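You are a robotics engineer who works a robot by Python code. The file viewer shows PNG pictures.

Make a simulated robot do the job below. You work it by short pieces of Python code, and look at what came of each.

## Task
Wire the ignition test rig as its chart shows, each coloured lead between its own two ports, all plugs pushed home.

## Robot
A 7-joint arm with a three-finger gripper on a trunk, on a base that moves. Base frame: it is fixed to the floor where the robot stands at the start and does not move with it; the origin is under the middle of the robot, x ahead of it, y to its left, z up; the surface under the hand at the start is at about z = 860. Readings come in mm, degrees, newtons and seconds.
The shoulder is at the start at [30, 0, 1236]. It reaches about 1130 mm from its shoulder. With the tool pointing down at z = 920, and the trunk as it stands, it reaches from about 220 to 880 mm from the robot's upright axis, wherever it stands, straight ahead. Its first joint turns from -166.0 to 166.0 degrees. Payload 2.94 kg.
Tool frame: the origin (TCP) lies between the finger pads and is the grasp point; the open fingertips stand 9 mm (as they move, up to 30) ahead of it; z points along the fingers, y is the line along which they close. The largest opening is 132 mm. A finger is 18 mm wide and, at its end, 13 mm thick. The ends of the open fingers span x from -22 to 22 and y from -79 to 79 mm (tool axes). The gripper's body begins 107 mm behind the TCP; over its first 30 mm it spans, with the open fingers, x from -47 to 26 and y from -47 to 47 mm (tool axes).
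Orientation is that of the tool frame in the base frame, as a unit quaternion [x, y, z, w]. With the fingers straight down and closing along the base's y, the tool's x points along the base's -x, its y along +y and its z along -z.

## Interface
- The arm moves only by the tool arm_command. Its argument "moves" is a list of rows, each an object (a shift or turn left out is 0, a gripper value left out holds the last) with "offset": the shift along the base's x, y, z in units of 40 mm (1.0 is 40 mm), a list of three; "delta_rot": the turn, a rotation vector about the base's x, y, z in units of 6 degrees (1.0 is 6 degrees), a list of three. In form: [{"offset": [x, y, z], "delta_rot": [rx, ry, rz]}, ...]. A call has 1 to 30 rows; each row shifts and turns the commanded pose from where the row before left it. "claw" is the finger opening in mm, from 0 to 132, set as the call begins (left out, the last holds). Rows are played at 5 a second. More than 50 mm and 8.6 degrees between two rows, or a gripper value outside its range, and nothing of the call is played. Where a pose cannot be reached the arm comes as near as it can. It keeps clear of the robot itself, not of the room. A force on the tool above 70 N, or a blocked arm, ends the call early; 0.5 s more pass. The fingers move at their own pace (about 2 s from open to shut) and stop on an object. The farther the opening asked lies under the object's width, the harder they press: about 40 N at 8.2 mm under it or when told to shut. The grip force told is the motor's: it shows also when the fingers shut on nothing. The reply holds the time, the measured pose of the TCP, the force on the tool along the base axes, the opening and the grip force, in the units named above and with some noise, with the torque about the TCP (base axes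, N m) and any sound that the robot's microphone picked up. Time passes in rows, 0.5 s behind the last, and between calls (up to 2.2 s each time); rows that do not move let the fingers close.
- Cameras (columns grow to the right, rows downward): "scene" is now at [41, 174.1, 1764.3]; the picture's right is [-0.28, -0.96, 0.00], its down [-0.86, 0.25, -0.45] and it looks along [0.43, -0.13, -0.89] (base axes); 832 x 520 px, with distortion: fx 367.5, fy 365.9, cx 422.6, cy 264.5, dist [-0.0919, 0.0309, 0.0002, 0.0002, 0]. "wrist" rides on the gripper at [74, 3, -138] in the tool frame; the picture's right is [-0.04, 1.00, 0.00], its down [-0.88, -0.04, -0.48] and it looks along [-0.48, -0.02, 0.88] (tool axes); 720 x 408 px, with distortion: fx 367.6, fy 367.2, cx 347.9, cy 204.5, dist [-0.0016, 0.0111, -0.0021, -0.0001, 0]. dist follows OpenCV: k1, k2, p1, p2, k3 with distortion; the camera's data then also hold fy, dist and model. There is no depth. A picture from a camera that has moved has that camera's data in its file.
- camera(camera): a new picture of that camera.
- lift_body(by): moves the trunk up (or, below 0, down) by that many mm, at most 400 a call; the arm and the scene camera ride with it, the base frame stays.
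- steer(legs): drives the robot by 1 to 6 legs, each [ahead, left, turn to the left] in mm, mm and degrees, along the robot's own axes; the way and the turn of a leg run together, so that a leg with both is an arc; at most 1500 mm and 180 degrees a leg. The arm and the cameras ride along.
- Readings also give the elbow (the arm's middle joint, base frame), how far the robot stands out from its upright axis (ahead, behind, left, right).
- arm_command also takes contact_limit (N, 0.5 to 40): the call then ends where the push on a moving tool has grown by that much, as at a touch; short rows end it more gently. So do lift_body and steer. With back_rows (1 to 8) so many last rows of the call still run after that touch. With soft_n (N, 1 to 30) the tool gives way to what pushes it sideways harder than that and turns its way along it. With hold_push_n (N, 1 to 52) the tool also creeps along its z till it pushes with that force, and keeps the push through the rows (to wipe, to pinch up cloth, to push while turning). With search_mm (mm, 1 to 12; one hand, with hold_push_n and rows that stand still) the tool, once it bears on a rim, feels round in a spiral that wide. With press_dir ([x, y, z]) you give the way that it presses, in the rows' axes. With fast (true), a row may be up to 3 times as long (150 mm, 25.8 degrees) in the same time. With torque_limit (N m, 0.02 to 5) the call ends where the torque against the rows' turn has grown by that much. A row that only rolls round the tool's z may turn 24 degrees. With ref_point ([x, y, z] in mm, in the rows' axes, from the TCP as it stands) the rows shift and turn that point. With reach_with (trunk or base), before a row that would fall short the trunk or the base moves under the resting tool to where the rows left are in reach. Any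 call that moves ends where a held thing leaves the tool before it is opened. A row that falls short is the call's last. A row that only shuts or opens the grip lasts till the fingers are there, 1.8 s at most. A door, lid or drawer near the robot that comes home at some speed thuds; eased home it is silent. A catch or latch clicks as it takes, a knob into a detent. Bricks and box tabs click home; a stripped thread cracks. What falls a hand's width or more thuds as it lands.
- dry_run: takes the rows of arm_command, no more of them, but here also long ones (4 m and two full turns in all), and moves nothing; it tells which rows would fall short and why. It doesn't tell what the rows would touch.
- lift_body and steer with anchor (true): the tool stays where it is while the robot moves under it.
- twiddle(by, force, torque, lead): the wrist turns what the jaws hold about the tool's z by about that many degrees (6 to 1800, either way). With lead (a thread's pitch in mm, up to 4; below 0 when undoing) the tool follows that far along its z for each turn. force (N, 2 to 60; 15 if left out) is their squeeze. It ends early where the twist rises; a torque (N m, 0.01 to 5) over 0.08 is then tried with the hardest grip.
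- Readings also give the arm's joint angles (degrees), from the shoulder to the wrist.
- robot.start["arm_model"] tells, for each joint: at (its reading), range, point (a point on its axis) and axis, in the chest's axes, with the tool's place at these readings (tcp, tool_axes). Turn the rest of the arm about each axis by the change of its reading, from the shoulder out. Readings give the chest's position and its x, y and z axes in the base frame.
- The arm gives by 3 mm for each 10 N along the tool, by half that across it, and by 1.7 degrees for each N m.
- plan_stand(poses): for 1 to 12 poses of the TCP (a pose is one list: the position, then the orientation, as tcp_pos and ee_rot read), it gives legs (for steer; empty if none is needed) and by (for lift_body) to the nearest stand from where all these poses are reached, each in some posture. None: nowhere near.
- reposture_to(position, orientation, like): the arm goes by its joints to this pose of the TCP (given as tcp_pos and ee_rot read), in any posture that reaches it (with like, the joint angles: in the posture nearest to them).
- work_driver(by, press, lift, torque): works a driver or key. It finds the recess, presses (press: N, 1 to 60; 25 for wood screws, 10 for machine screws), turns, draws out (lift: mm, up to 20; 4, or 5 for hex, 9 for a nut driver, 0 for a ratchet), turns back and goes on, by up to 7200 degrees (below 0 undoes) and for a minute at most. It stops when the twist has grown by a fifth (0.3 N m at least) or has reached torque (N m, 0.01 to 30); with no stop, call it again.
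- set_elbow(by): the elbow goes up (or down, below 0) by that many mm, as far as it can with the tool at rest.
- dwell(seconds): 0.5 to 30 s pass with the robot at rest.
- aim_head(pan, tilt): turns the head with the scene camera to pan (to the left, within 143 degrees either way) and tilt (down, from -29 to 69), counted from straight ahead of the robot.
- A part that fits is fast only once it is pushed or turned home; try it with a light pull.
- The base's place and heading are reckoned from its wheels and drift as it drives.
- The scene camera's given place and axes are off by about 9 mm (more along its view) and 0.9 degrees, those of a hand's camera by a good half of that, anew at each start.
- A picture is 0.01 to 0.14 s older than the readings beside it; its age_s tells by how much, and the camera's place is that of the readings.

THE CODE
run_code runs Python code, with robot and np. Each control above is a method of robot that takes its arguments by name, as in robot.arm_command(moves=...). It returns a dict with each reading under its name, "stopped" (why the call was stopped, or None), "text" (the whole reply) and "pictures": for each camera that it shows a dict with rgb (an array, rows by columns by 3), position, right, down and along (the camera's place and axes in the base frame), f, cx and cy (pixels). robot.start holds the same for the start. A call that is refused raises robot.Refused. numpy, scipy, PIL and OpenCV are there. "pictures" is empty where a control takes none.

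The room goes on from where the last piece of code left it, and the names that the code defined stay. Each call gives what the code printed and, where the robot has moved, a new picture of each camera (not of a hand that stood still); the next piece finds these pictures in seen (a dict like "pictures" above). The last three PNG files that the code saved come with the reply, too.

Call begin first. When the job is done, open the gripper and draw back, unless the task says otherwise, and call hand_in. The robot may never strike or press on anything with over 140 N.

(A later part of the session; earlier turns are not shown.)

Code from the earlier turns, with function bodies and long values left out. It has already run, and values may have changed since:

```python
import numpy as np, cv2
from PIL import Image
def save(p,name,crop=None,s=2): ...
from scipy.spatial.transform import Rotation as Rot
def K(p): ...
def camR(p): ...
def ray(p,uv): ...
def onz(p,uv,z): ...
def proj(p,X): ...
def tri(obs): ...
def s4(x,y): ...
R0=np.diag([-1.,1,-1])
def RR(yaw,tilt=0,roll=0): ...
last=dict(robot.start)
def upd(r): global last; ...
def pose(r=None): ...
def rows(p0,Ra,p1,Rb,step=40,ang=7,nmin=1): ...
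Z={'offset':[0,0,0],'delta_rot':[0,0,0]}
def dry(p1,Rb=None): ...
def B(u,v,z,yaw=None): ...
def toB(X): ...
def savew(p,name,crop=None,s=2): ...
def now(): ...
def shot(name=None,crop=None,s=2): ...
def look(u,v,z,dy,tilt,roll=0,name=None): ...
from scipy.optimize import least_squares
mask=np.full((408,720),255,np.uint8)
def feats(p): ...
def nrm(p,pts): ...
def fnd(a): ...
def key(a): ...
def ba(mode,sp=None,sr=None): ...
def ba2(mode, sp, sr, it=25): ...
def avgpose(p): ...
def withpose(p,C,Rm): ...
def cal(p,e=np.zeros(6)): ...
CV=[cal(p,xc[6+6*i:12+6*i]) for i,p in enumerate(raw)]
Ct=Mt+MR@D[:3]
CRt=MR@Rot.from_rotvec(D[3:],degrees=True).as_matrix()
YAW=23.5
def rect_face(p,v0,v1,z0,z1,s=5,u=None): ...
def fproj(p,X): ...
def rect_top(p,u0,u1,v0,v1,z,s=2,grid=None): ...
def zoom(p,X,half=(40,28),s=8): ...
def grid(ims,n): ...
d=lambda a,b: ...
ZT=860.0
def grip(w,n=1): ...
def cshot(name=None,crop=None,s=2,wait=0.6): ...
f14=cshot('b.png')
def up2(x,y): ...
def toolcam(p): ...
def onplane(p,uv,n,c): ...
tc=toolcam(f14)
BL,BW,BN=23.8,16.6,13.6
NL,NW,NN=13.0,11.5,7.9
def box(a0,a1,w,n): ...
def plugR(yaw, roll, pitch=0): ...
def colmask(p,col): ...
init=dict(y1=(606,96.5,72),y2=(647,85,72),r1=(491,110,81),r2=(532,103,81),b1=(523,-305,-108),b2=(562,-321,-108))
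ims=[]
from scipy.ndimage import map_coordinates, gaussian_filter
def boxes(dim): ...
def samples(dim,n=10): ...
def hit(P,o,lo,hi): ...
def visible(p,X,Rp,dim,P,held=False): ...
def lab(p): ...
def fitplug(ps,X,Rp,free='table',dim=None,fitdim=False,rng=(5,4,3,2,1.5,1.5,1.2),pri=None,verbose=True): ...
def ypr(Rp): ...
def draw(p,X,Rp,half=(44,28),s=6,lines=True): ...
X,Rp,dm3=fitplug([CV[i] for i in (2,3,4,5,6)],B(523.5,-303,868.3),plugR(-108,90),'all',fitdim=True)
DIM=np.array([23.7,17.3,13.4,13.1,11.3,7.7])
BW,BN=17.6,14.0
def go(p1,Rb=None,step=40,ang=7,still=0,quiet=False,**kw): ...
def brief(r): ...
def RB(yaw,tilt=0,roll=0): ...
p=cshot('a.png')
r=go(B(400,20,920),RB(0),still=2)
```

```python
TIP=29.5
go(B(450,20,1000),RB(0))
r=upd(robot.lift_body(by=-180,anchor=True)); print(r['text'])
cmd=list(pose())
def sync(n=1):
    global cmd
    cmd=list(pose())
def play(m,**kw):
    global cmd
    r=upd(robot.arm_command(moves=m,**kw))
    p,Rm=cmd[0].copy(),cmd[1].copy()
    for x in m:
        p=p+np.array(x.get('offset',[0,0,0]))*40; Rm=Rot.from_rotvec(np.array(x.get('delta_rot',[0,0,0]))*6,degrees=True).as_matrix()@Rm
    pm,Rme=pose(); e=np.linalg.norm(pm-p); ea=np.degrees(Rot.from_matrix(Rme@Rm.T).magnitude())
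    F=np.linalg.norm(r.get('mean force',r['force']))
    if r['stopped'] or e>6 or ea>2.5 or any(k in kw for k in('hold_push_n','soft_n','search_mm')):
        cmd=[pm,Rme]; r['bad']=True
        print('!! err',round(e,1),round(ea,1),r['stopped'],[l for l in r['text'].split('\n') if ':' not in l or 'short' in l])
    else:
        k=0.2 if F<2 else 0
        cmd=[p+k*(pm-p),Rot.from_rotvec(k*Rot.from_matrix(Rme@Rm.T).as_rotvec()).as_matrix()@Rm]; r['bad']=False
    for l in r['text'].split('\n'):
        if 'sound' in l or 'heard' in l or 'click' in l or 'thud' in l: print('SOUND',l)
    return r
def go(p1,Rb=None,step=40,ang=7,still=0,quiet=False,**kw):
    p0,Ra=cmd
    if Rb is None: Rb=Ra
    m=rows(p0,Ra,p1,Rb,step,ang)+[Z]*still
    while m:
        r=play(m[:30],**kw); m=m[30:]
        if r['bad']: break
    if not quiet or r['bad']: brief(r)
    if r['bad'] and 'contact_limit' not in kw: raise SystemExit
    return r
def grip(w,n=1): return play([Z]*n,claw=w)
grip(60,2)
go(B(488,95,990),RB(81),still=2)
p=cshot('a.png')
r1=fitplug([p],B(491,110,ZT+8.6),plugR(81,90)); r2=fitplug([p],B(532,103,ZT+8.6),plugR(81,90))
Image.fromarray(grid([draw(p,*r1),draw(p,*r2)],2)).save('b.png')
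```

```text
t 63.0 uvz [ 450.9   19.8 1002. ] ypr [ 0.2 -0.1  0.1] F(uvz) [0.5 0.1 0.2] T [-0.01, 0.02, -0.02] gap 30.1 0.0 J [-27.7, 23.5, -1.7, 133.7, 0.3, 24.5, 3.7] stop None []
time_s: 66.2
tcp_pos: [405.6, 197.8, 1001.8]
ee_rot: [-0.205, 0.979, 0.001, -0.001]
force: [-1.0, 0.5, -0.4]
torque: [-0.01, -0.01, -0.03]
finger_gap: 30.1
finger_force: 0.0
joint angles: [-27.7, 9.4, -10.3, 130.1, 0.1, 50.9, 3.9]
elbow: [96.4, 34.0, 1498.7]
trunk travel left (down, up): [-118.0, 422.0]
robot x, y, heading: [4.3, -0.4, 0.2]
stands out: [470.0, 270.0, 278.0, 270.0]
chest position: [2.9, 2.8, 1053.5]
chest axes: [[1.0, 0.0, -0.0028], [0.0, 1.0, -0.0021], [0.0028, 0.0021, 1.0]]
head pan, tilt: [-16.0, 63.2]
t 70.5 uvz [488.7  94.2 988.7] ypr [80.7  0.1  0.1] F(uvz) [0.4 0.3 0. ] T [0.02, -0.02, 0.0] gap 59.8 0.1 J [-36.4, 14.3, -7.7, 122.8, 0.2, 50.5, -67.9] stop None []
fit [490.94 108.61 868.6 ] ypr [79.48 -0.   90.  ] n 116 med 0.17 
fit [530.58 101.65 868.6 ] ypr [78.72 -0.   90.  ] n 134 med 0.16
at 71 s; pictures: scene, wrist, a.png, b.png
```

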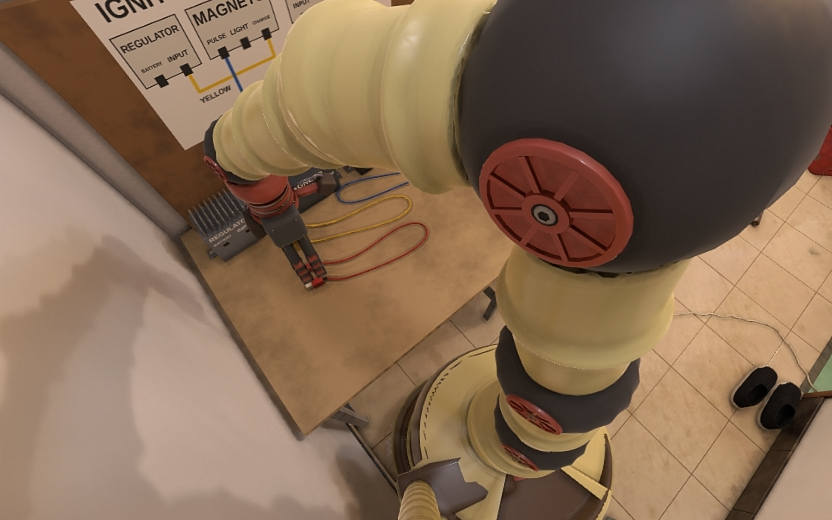

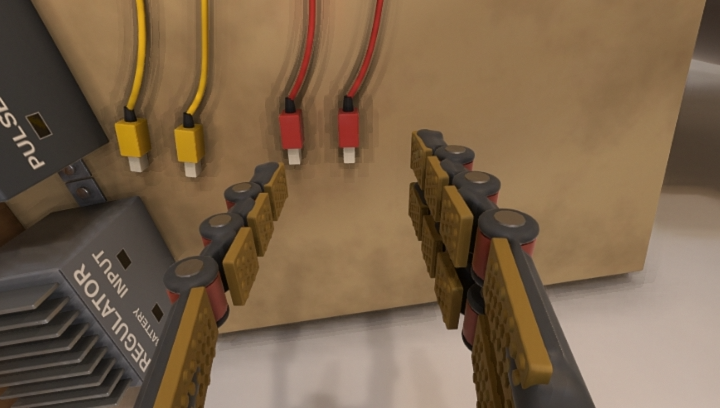

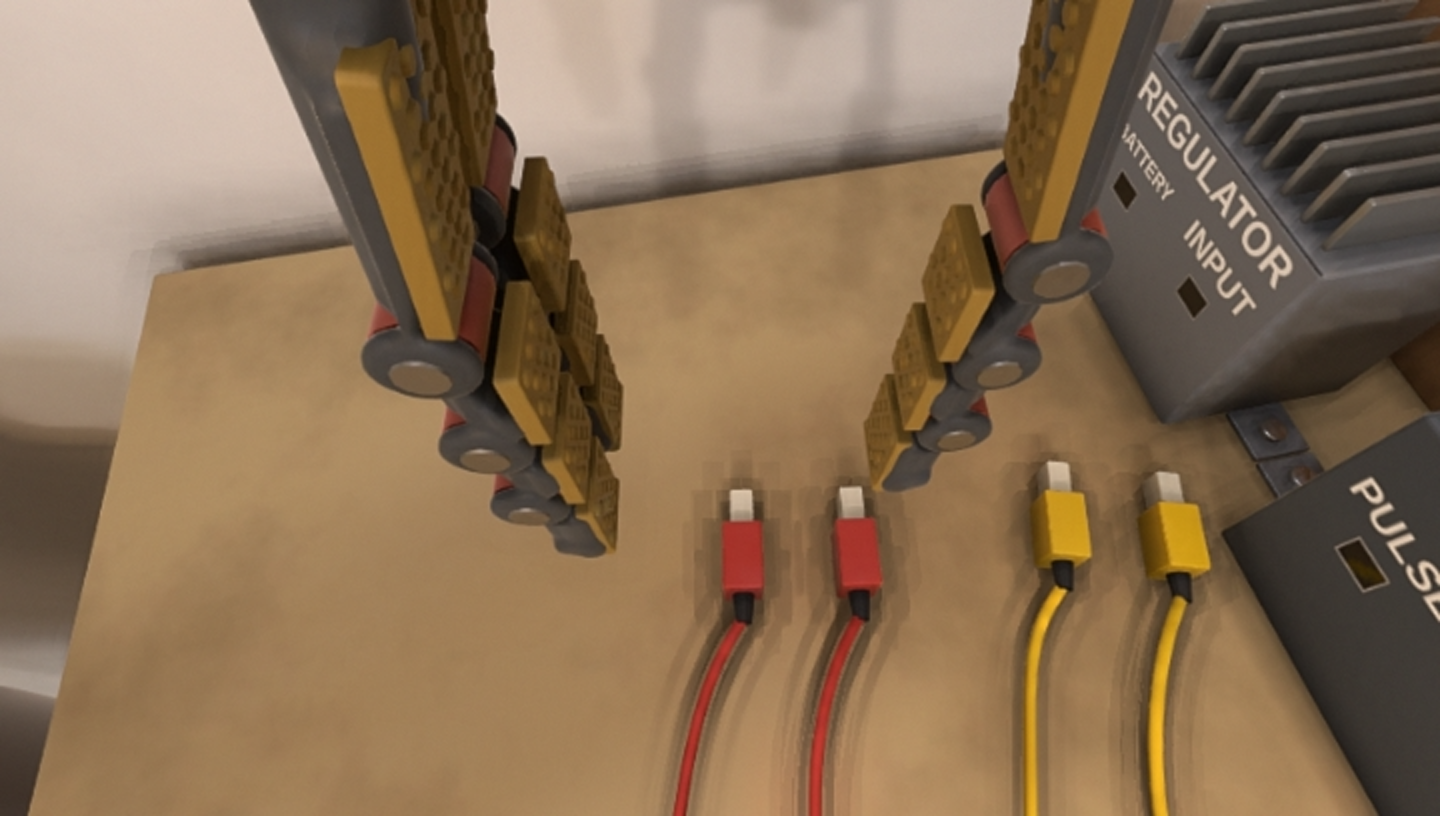

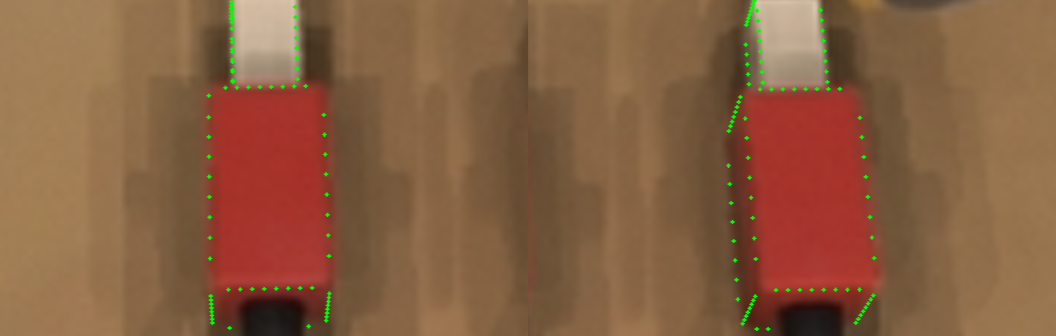

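```python
def path(pts,Rb=None,**kw):
    m=[];p=cmd[0]
    for q in pts:
        m.append({'offset':((q-p)/40).tolist(),'delta_rot':[0,0,0]}); p=q
    return play(m,**kw)
def tip_setup(pl,side,gap=44,h=12.5):
    # side +1: tip toward the plug's left (single finger pushes); -1: toward its right (finger pair pushes)
    X,Rp=pl; yw=ypr(Rp)[0]; a=B(np.cos(np.radians(yw)),np.sin(np.radians(yw)),0); l=np.cross([0,0,1.],a)*side
    c=X-a*12; c[2]=ZT
    return yw,(lambda s,z: c+l*(s+gap/2)+np.array([0,0,z+TIP]))
def arc(f,th0,th1,h=12.5,d=5):
    return [f(7-14*np.cos(t)+h*np.sin(t),14*np.sin(t)+h*np.cos(t)) for t in np.radians(np.arange(th0,th1+.1,d))]
yw,f=tip_setup(r1,+1)
grip(44,2)
go(f(-12,45),RB(yw),still=1)
go(f(-12,12.5),step=10,still=2)
p=cshot('a.png',(200,60,520,280),4)
path([f(-10,12.5),f(-8.5,12.5)]+arc(f,0,30)+[arc(f,30,30)[0]])
p=cshot('b.png',(200,60,520,280),4); brief(last)
```

```text
t 73.4 uvz [479.5  98.7 932.6] ypr [79.7 -0.1 -0.2] F(uvz) [-0.4  0.6  0.6] T [0.03, 0.03, -0.01] gap 44.1 0.2 J [-37.3, 16.4, -4.3, 125.2, -0.2, 42.5, -65.8] stop None []
t 74.8 uvz [479.8  98.3 901.5] ypr [79.7 -0.1 -0.1] F(uvz) [-0.   0.2 -0.1] T [0.02, 0.0, 0.01] gap 44.1 0.1 J [-37.3, 18.3, -2.3, 125.7, -0.2, 38.1, -65.8] stop None []
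t 78.2 uvz [464.5 101.1 908. ] ypr [79.3 -0.3  0. ] F(uvz) [-0.2 -0.1  0.3] T [-0.01, 0.02, -0.02] gap 44.1 0.1 J [-37.9, 16.4, -2.2, 127.3, -0.2, 38.2, -64.7] stop None []
at 78 s; pictures: scene, wrist, a.png, b.png
```

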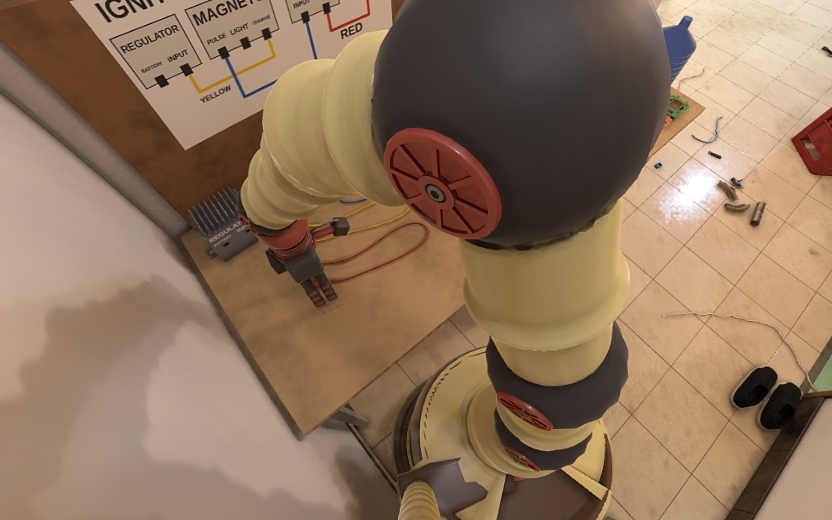

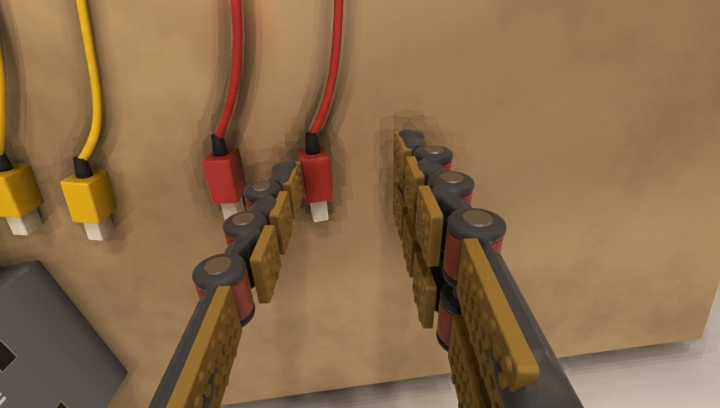

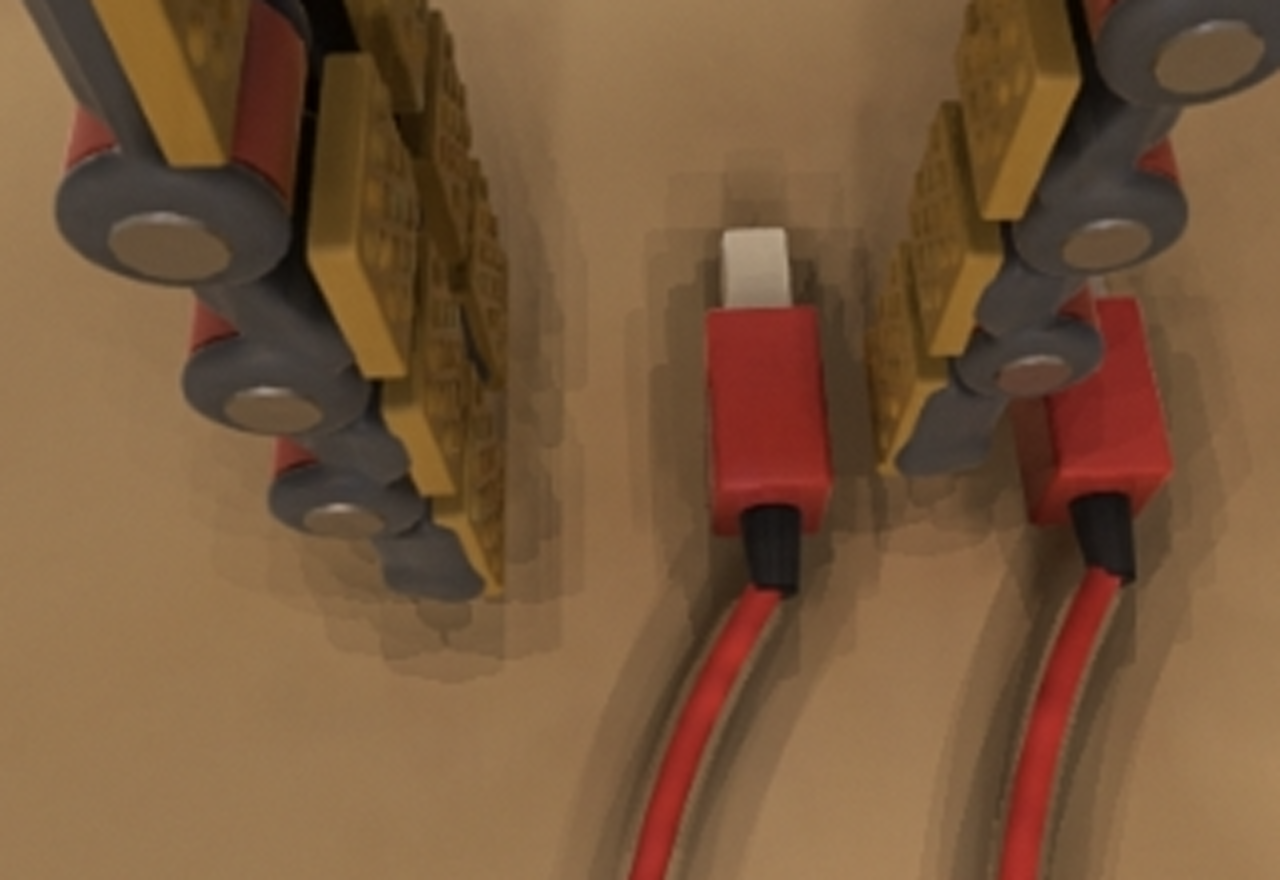

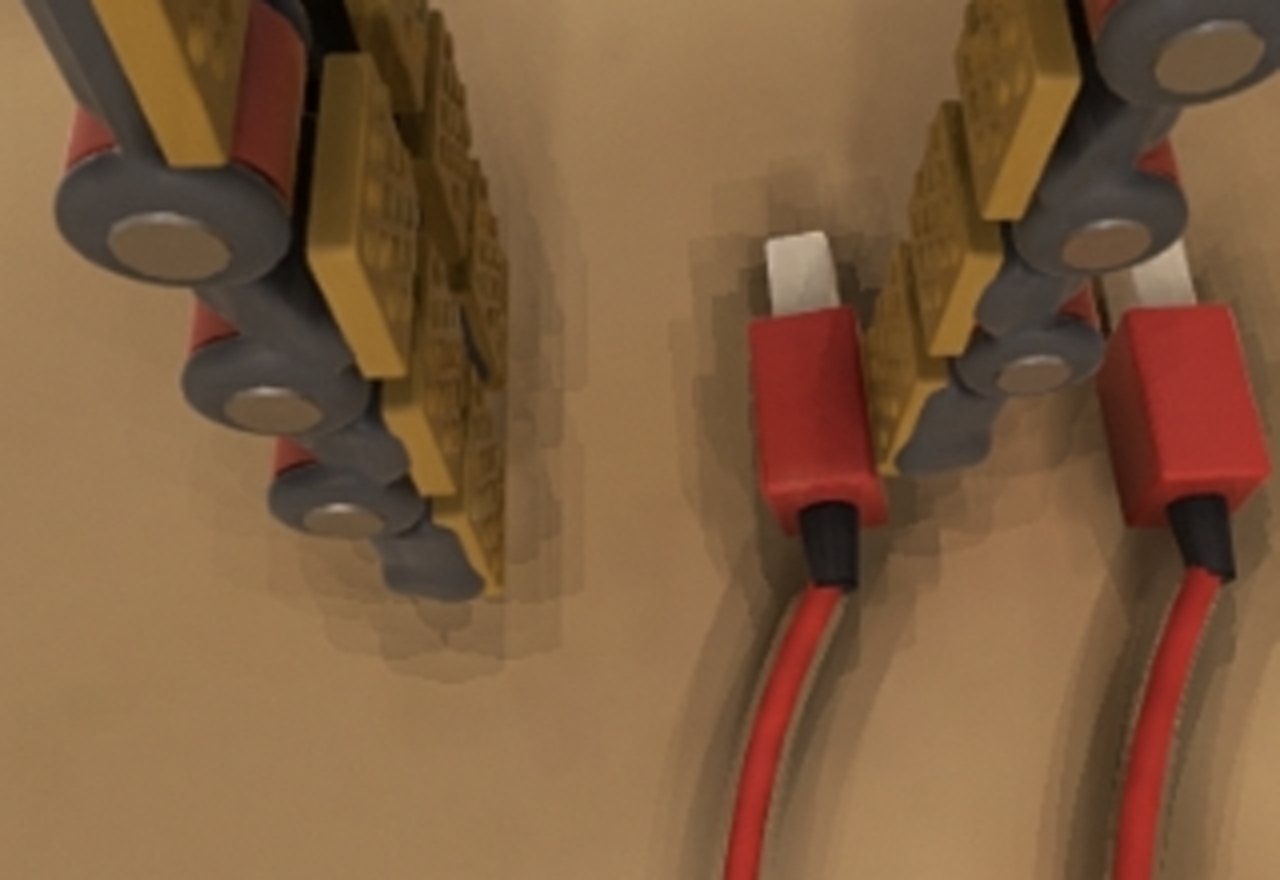

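```python
fitplug([p],r1[0]+B(-5,1,2),plugR(82,90-22),'all')
path(arc(f,35,55)+[arc(f,55,55)[0]])
p=cshot('a.png',(200,60,520,280),4); brief(last)
```

```text
fit [482.76 108.09 876.87] ypr [79.72  1.31 79.63] n 122 med 0.19 
t 80.0 uvz [457.6 103.  906.8] ypr [79.3 -0.3  0. ] F(uvz) [0.5 0.1 0.2] T [-0.02, 0.0, -0.01] gap 44.1 0.0 J [-38.4, 15.7, -2.0, 128.2, -0.2, 38.0, -64.2] stop None []
at 80 s; pictures: scene, wrist, a.png
```

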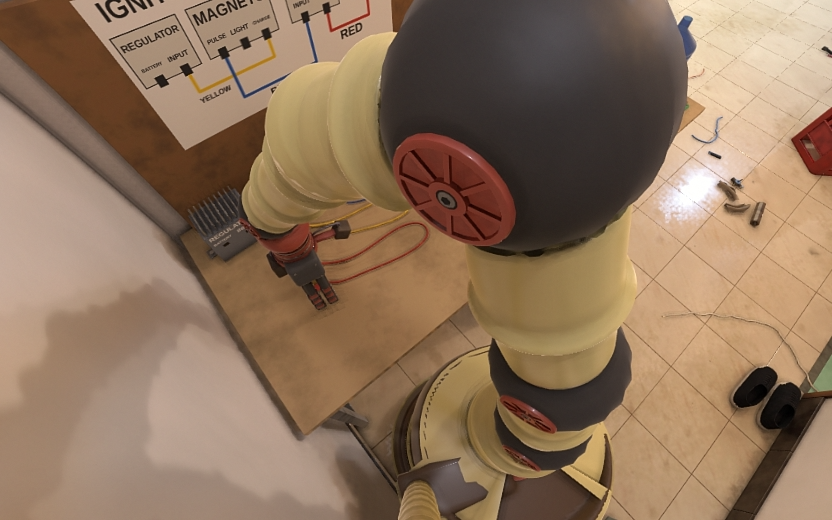

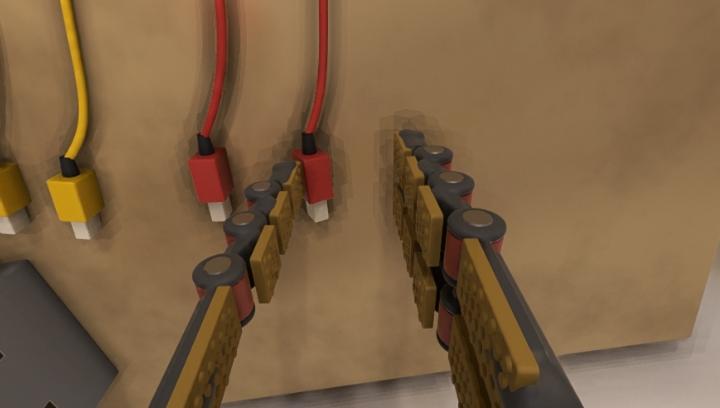

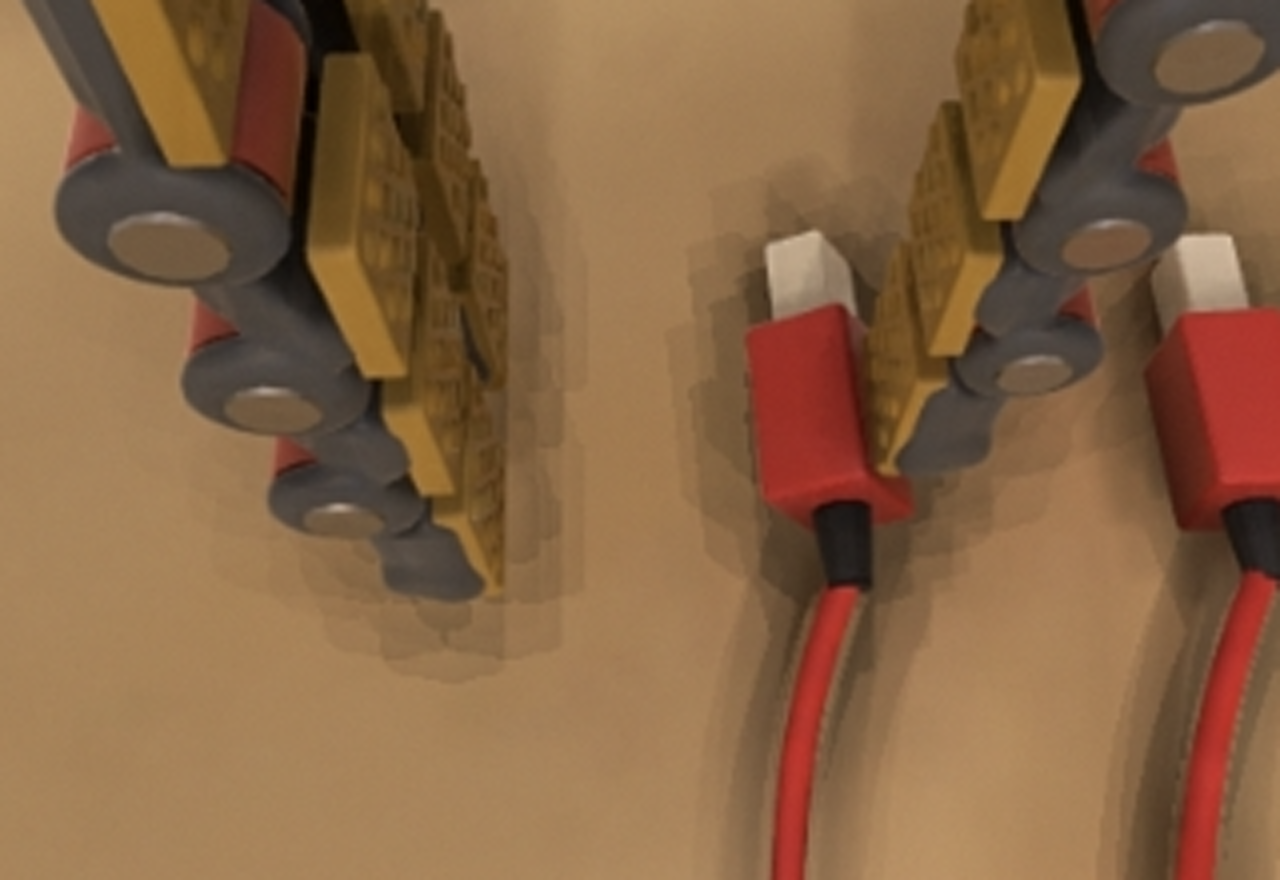

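```python
def onedge(X,Rp):
    return np.array([(X[2]-ZT-(abs(Rp[2,1])*BW+abs(Rp[2,2])*BN)/2+0.2)*3,Rp[2,0]*57*0.3])
fitplug([p],r1[0]+B(-11,2,2.4),plugR(80,45),'all',pri=onedge)
path(arc(f,60,85)+[arc(f,85,85)[0]])
p=cshot('a.png',(200,60,520,280),4); brief(last)
path([arc(f,85,85)[0]+np.array([0,0,d]) for d in (2,4,6,8,12,16,20,20)])
p2=cshot('b.png',(200,60,520,280),4); brief(last)
```

```text
fit [478.07 112.11 870.79] ypr [81.76  5.5  61.95] n 118 med 0.15 
t 82.3 uvz [448.9 104.6 905.2] ypr [79.3 -0.3 -0.1] F(uvz) [ 0.1 -0.1  1.8] T [-0.03, -0.04, -0.04] gap 44.1 0.1 J [-38.9, 15.0, -1.6, 129.3, -0.3, 37.1, -63.6] stop None []
t 84.6 uvz [450.  102.3 922.5] ypr [79.3 -0.3  0. ] F(uvz) [ 0.2 -0.   0.1] T [-0.04, -0.02, 0.01] gap 44.1 0.0 J [-38.9, 13.4, -2.4, 129.0, -0.2, 39.8, -63.7] stop None []
at 85 s; pictures: scene, wrist, a.png, b.png
```

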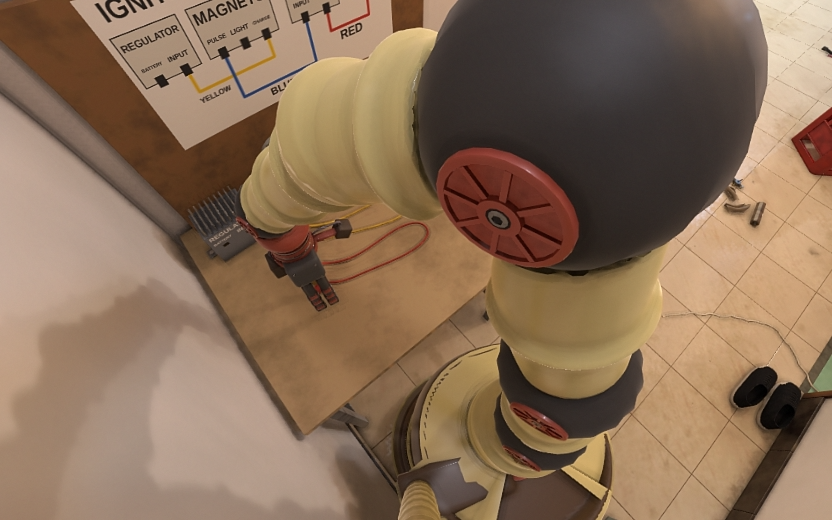

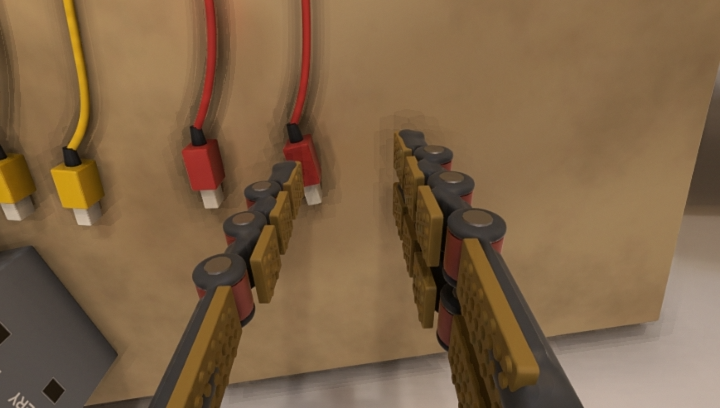

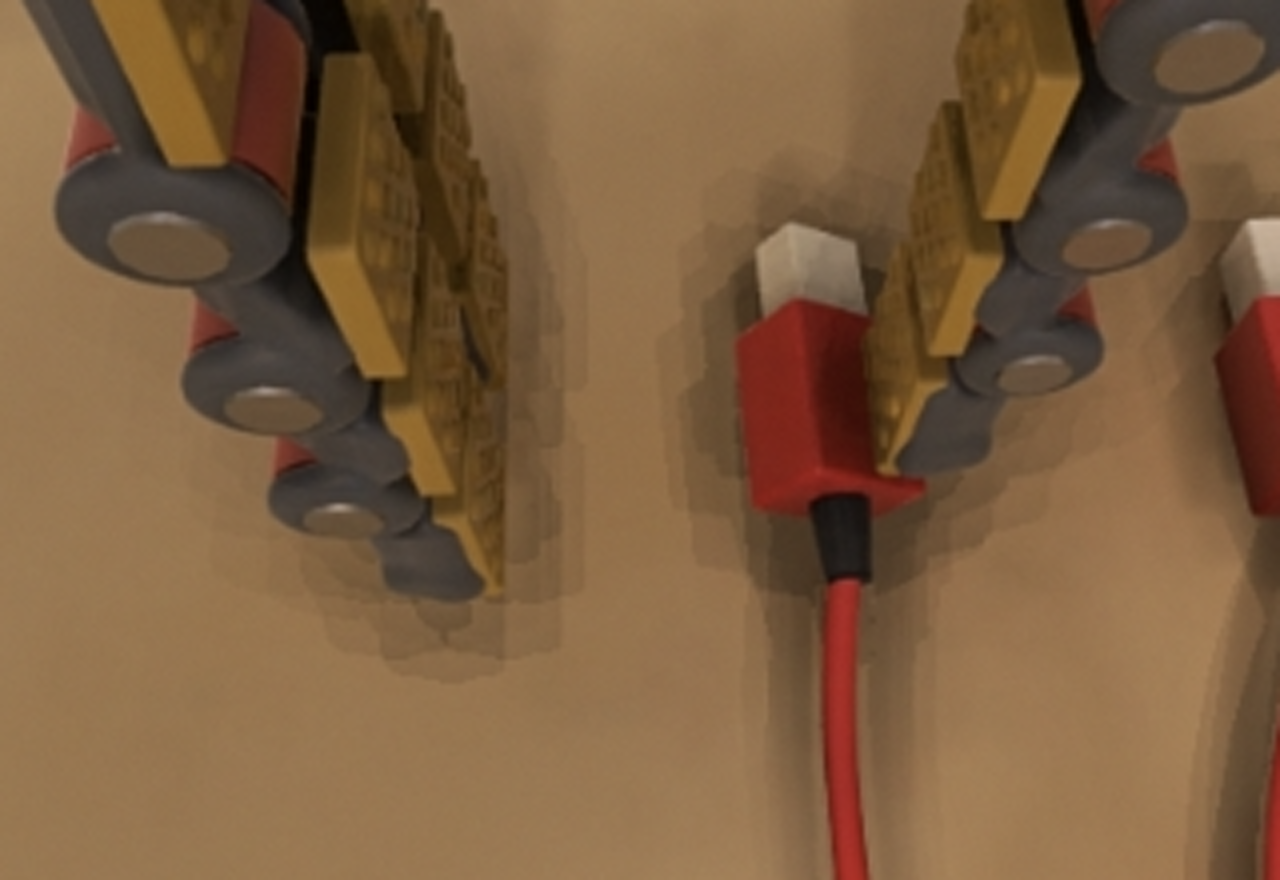

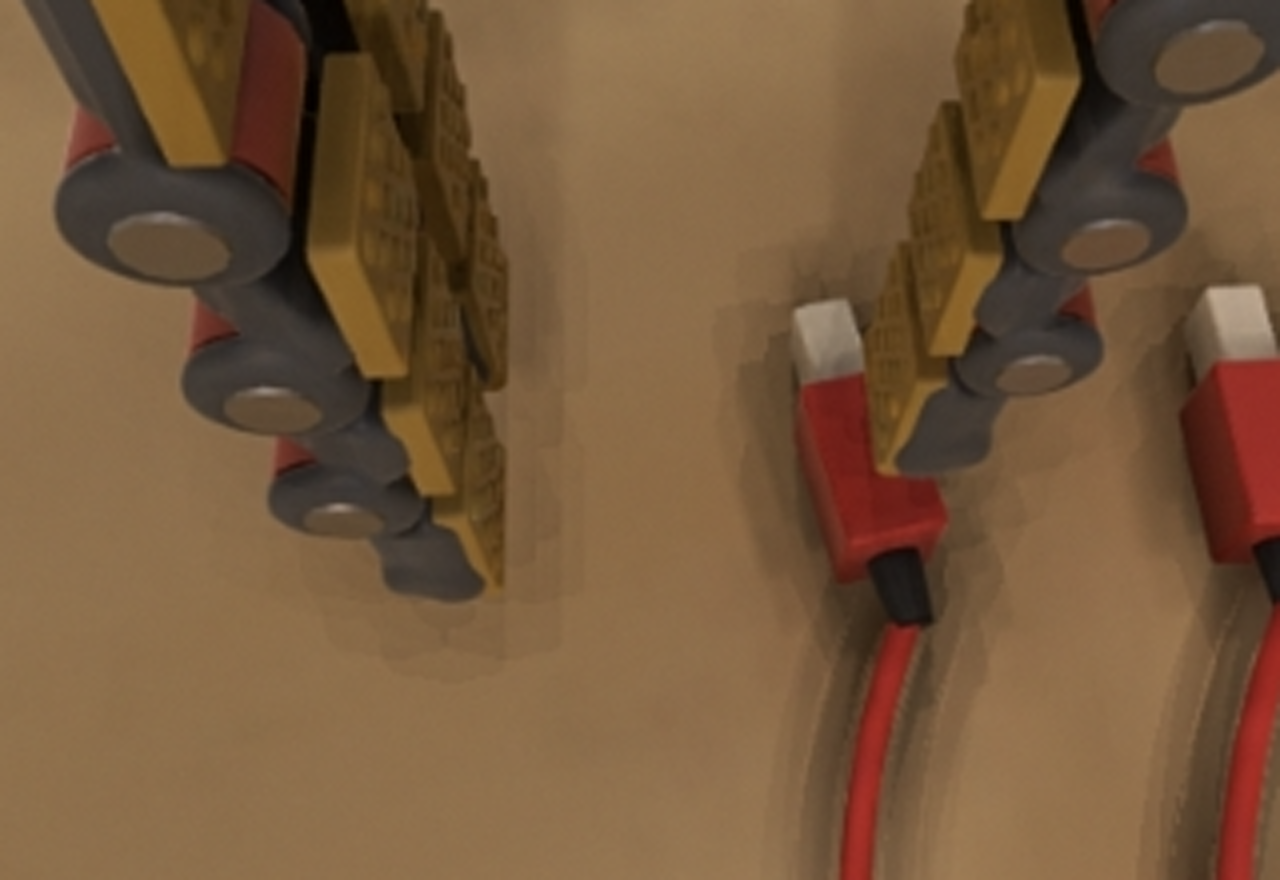

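```python
go(cmd[0]+B(15,0,40),still=2)
p=cshot()
r1=fitplug([p],B(481,110,ZT+8.6),plugR(88,90),rng=(8,6,4,3,2,1.5,1.2))
Image.fromarray(draw(p,*r1)).save('c.png')
```

```text
t 85.4 uvz [466.3 103.  964.4] ypr [79.2 -0.2  0. ] F(uvz) [ 0.1 -0.1  0.7] T [-0.02, 0.0, -0.02] gap 44.1 0.0 J [-38.3, 12.3, -4.4, 125.6, -0.1, 46.3, -64.4] stop None []
fit [479.95 110.69 868.6 ] ypr [74.29 -0.   90.  ] n 103 med 0.13
at 86 s; pictures: scene, wrist, c.png
```

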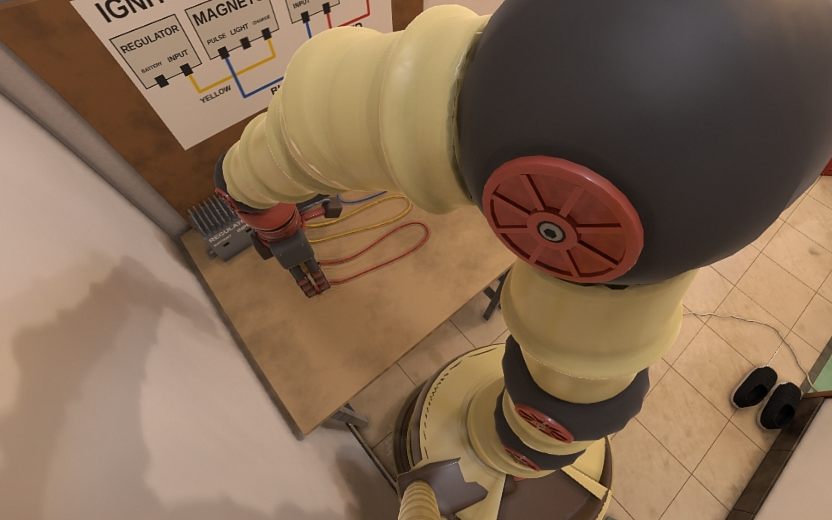

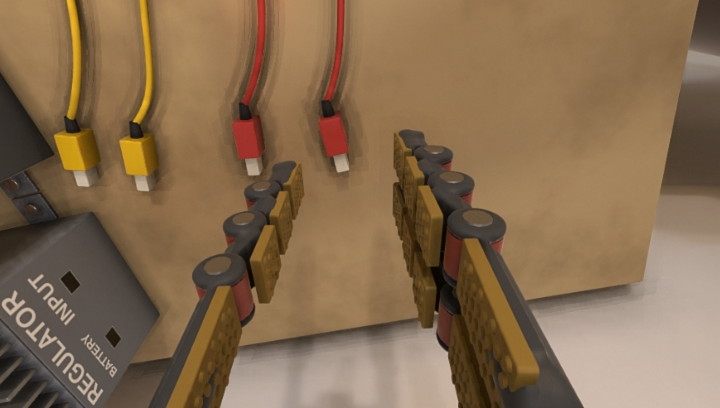

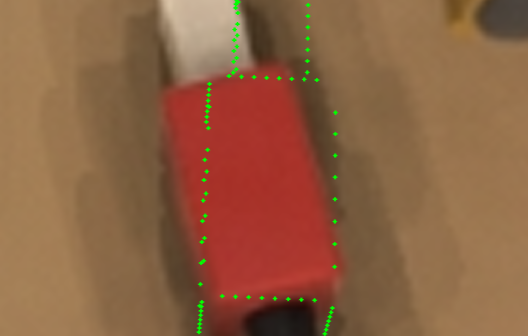

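```python
from scipy.optimize import minimize
def nosemask(p):
    h=cv2.cvtColor(p['rgb'],cv2.COLOR_RGB2HSV).astype(int); return (h[...,1]<85)&(h[...,2]>115)
def sil(p,X,Rp,b,x0,y0,shape,s=3):
    V,E=box(*b); q=(fproj(p,X+V@Rp.T)-[x0,y0]+.5)*s-.5
    m=np.zeros(shape,np.uint8); cv2.fillConvexPoly(m,cv2.convexHull(np.round(q*4).astype(np.int32)),1,8,2); return m>0
def findplug(p,col,X,yaws,rolls=(90,0),rad=45,name=None):
    c=fproj(p,X)[0]; dist=np.linalg.norm(X-p['position']); px=367/dist
    cm=colmask(p,col).astype(np.uint8); k=int(8*px)|1
    op=cv2.morphologyEx(cm,cv2.MORPH_OPEN,cv2.getStructuringElement(cv2.MORPH_ELLIPSE,(k,k)))
    n,lb,st,ce=cv2.connectedComponentsWithStats(op)
    i=1+np.argmin(np.linalg.norm(ce[1:]-c,axis=1)); cc=ce[i]
    h=int(35*px); x0,y0=max(int(cc[0])-h,0),max(int(cc[1])-h,0); x1,y1=min(int(cc[0])+h,720),min(int(cc[1])+h,408)
    up=lambda m:cv2.resize(m[y0:y1,x0:x1].astype(np.float32),None,fx=3,fy=3,interpolation=cv2.INTER_LINEAR)
    A=up(cm)*2-1; N=up(nosemask(p))*1.4-.4; best=[]
    for roll in rolls:
        z=ZT+(8.6 if roll else 6.8); C=onz(p,cc,z)
        def mk(x):
            Rp=plugR(x[2],roll); return C+np.r_[x[:2],0]+Rp[:,0]*12,Rp
        def f(x):
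            X1,Rp=mk(x); b,nb=boxes(DIM); mb=sil(p,X1,Rp,b,x0,y0,A.shape); mn=sil(p,X1,Rp,nb,x0,y0,A.shape)&~mb
            return -(A[mb].sum()+N[mn].sum())/(3*px)**2
        y=min(yaws,key=lambda y:f([0,0,y]))
        s=minimize(f,[0,0,y],method='Nelder-Mead',options=dict(initial_simplex=[[0,0,y],[2,0,y],[0,2,y],[0,0,y+8]],xatol=.1,fatol=.1))
        best.append((s.fun,roll,mk(s.x)))
    best.sort(key=lambda t:t[0]); print([(round(b[0]),b[1]) for b in best])
    pl=fitplug([p],*best[0][2],rng=(2,1.5,1.2))
    if name: Image.fromarray(draw(p,*pl,half=(60,50),s=5)).save(name)
    return pl
r1=findplug(p,'red',B(481,100,868),range(0,360,10),name='c.png')
```

```text
[(-427, 90), (-338, 0)]
fit [474.98 112.08 868.6 ] ypr [90.18  0.   90.  ] n 134 med 0.14
at 86 s; pictures: c.png
```

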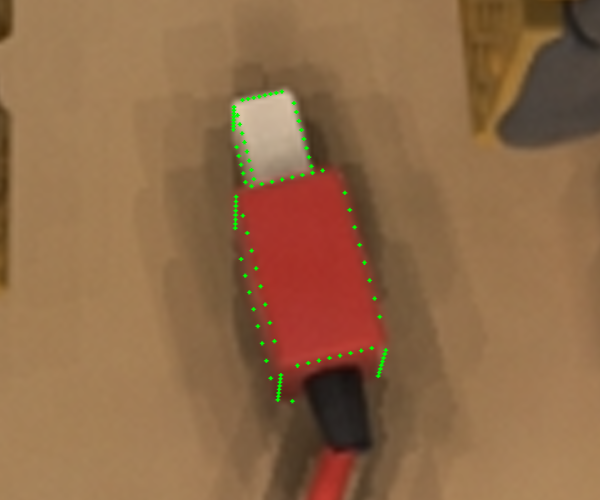

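```python
yw,f=tip_setup(r1,+1)
go(f(-12,45),RB(yw),still=1,quiet=True)
go(f(-12,13),step=10,still=2)
SZ=np.array([(-10,13),(-7,13),(-4,15.5),(0,17.5),(5,18.5),(10,18),(15,16.5),(20,15.2),(24,14.5),(28,14),(31,13.7),(36,13.5)])
def stroke(f,s0,s1,d=1.5):
    return [f(s,np.interp(s,SZ[:,0],SZ[:,1])) for s in list(np.arange(s0,s1,d))+[s1,s1]]
path(stroke(f,-10,22))
p=cshot('a.png',(200,0,520,280),3); brief(last)
path(stroke(f,23,31))
p=cshot('b.png',(200,0,520,280),3); brief(last)
```

```text
t 89.1 uvz [464.7 100.7 902.8] ypr [90.4  0.1  0.1] F(uvz) [-0.1 -0.  -0.1] T [0.0, 0.04, 0.01] gap 44.1 0.1 J [-37.9, 15.9, -0.4, 126.8, 0.3, 37.5, -76.2] stop None []
t 94.8 uvz [430.8 101.1 905. ] ypr [90.4  0.2 -0. ] F(uvz) [0.  0.3 0.2] T [-0.01, -0.03, -0.01] gap 44.1 0.0 J [-38.9, 12.0, 0.4, 131.1, 0.3, 36.1, -75.1] stop None []
t 97.2 uvz [422.1  99.7 902.8] ypr [90.2  0.2 -0.3] F(uvz) [ 0.5 -0.1  2. ] T [-0.03, -0.06, -0.01] gap 44.1 0.0 J [-39.3, 11.1, 0.8, 132.4, 0.1, 35.4, -74.6] stop None []
at 97 s; pictures: scene, wrist, a.png, b.png
```

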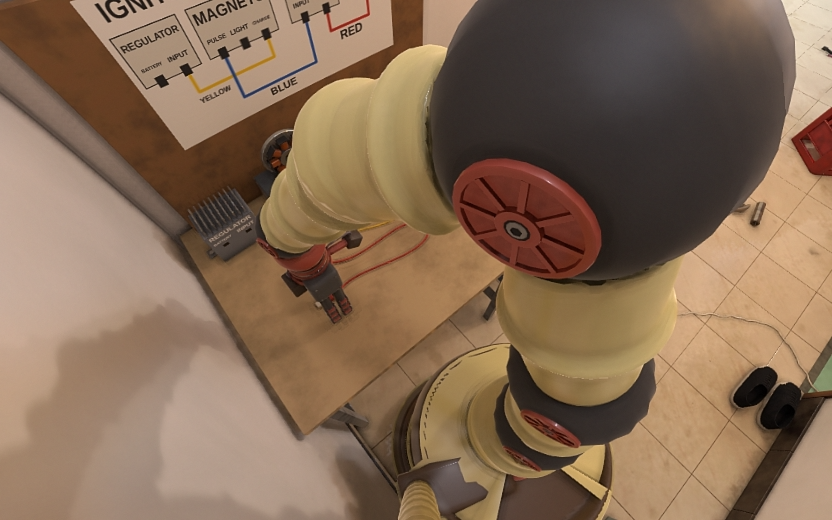

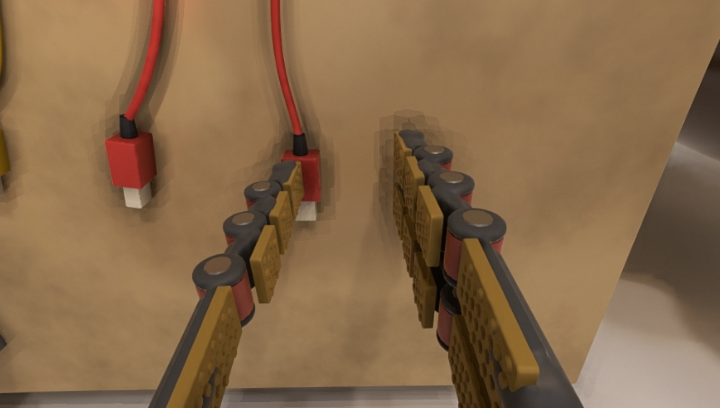

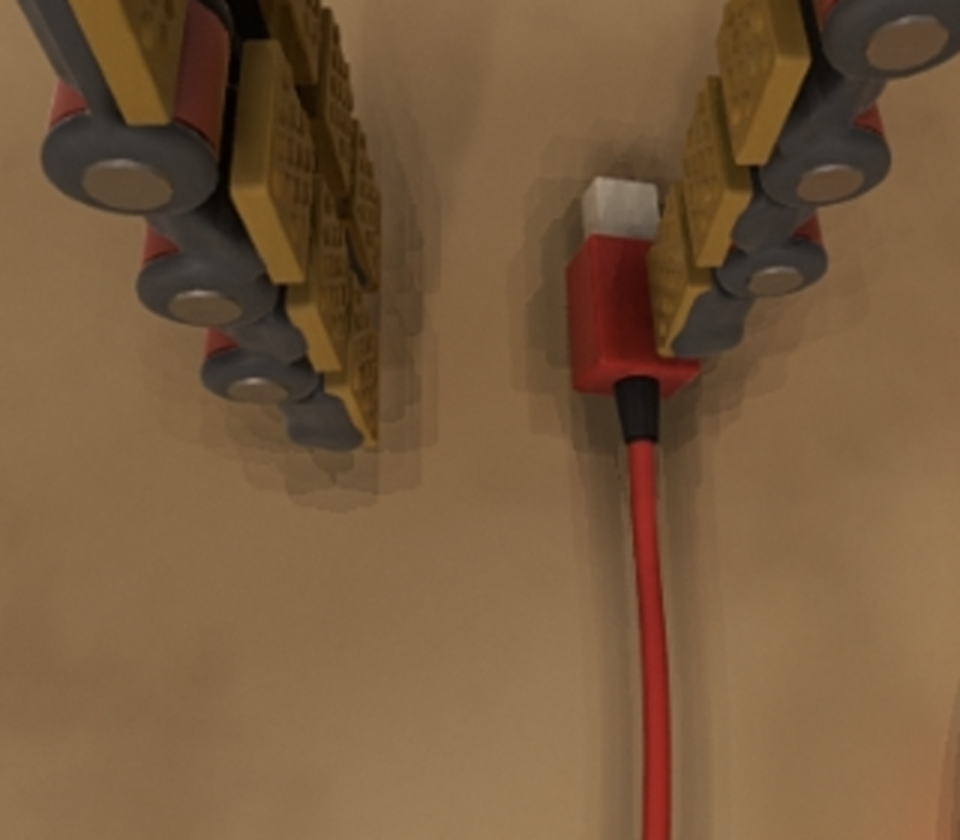

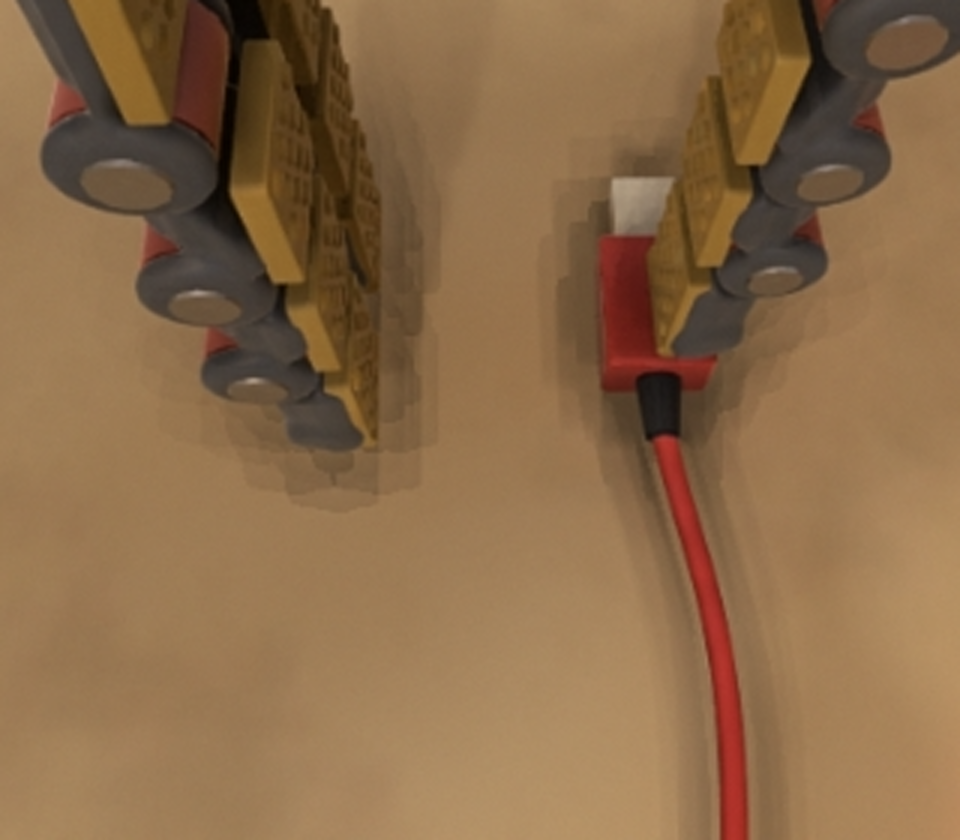

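```python
c=cmd[0].copy()
path([c+np.array([0,0,d]) for d in (.5,1,1.5,2,2.5,3,3,3)])
p=cshot('a.png',(200,0,520,280),3); brief(last)
path([c+np.array([0,0,d]) for d in (4,6,8,12,16,20,30,40,40)])
p=cshot('b.png',wait=2); brief(last)
```

```text
t 99.5 uvz [422.5 100.  906.2] ypr [90.3  0.2 -0.1] F(uvz) [-0.1 -0.1  0.2] T [0.01, 0.02, -0.01] gap 44.1 0.0 J [-39.2, 10.9, 0.6, 132.2, 0.3, 35.9, -74.9] stop None []
t 103.7 uvz [421.9  99.1 943. ] ypr [90.3  0.2 -0.1] F(uvz) [0.1 0.2 0. ] T [0.0, -0.05, 0.03] gap 44.1 0.1 J [-39.1, 7.9, -1.2, 131.4, 0.3, 41.6, -74.9] stop None []
at 104 s; pictures: scene, wrist, a.png, b.png
```

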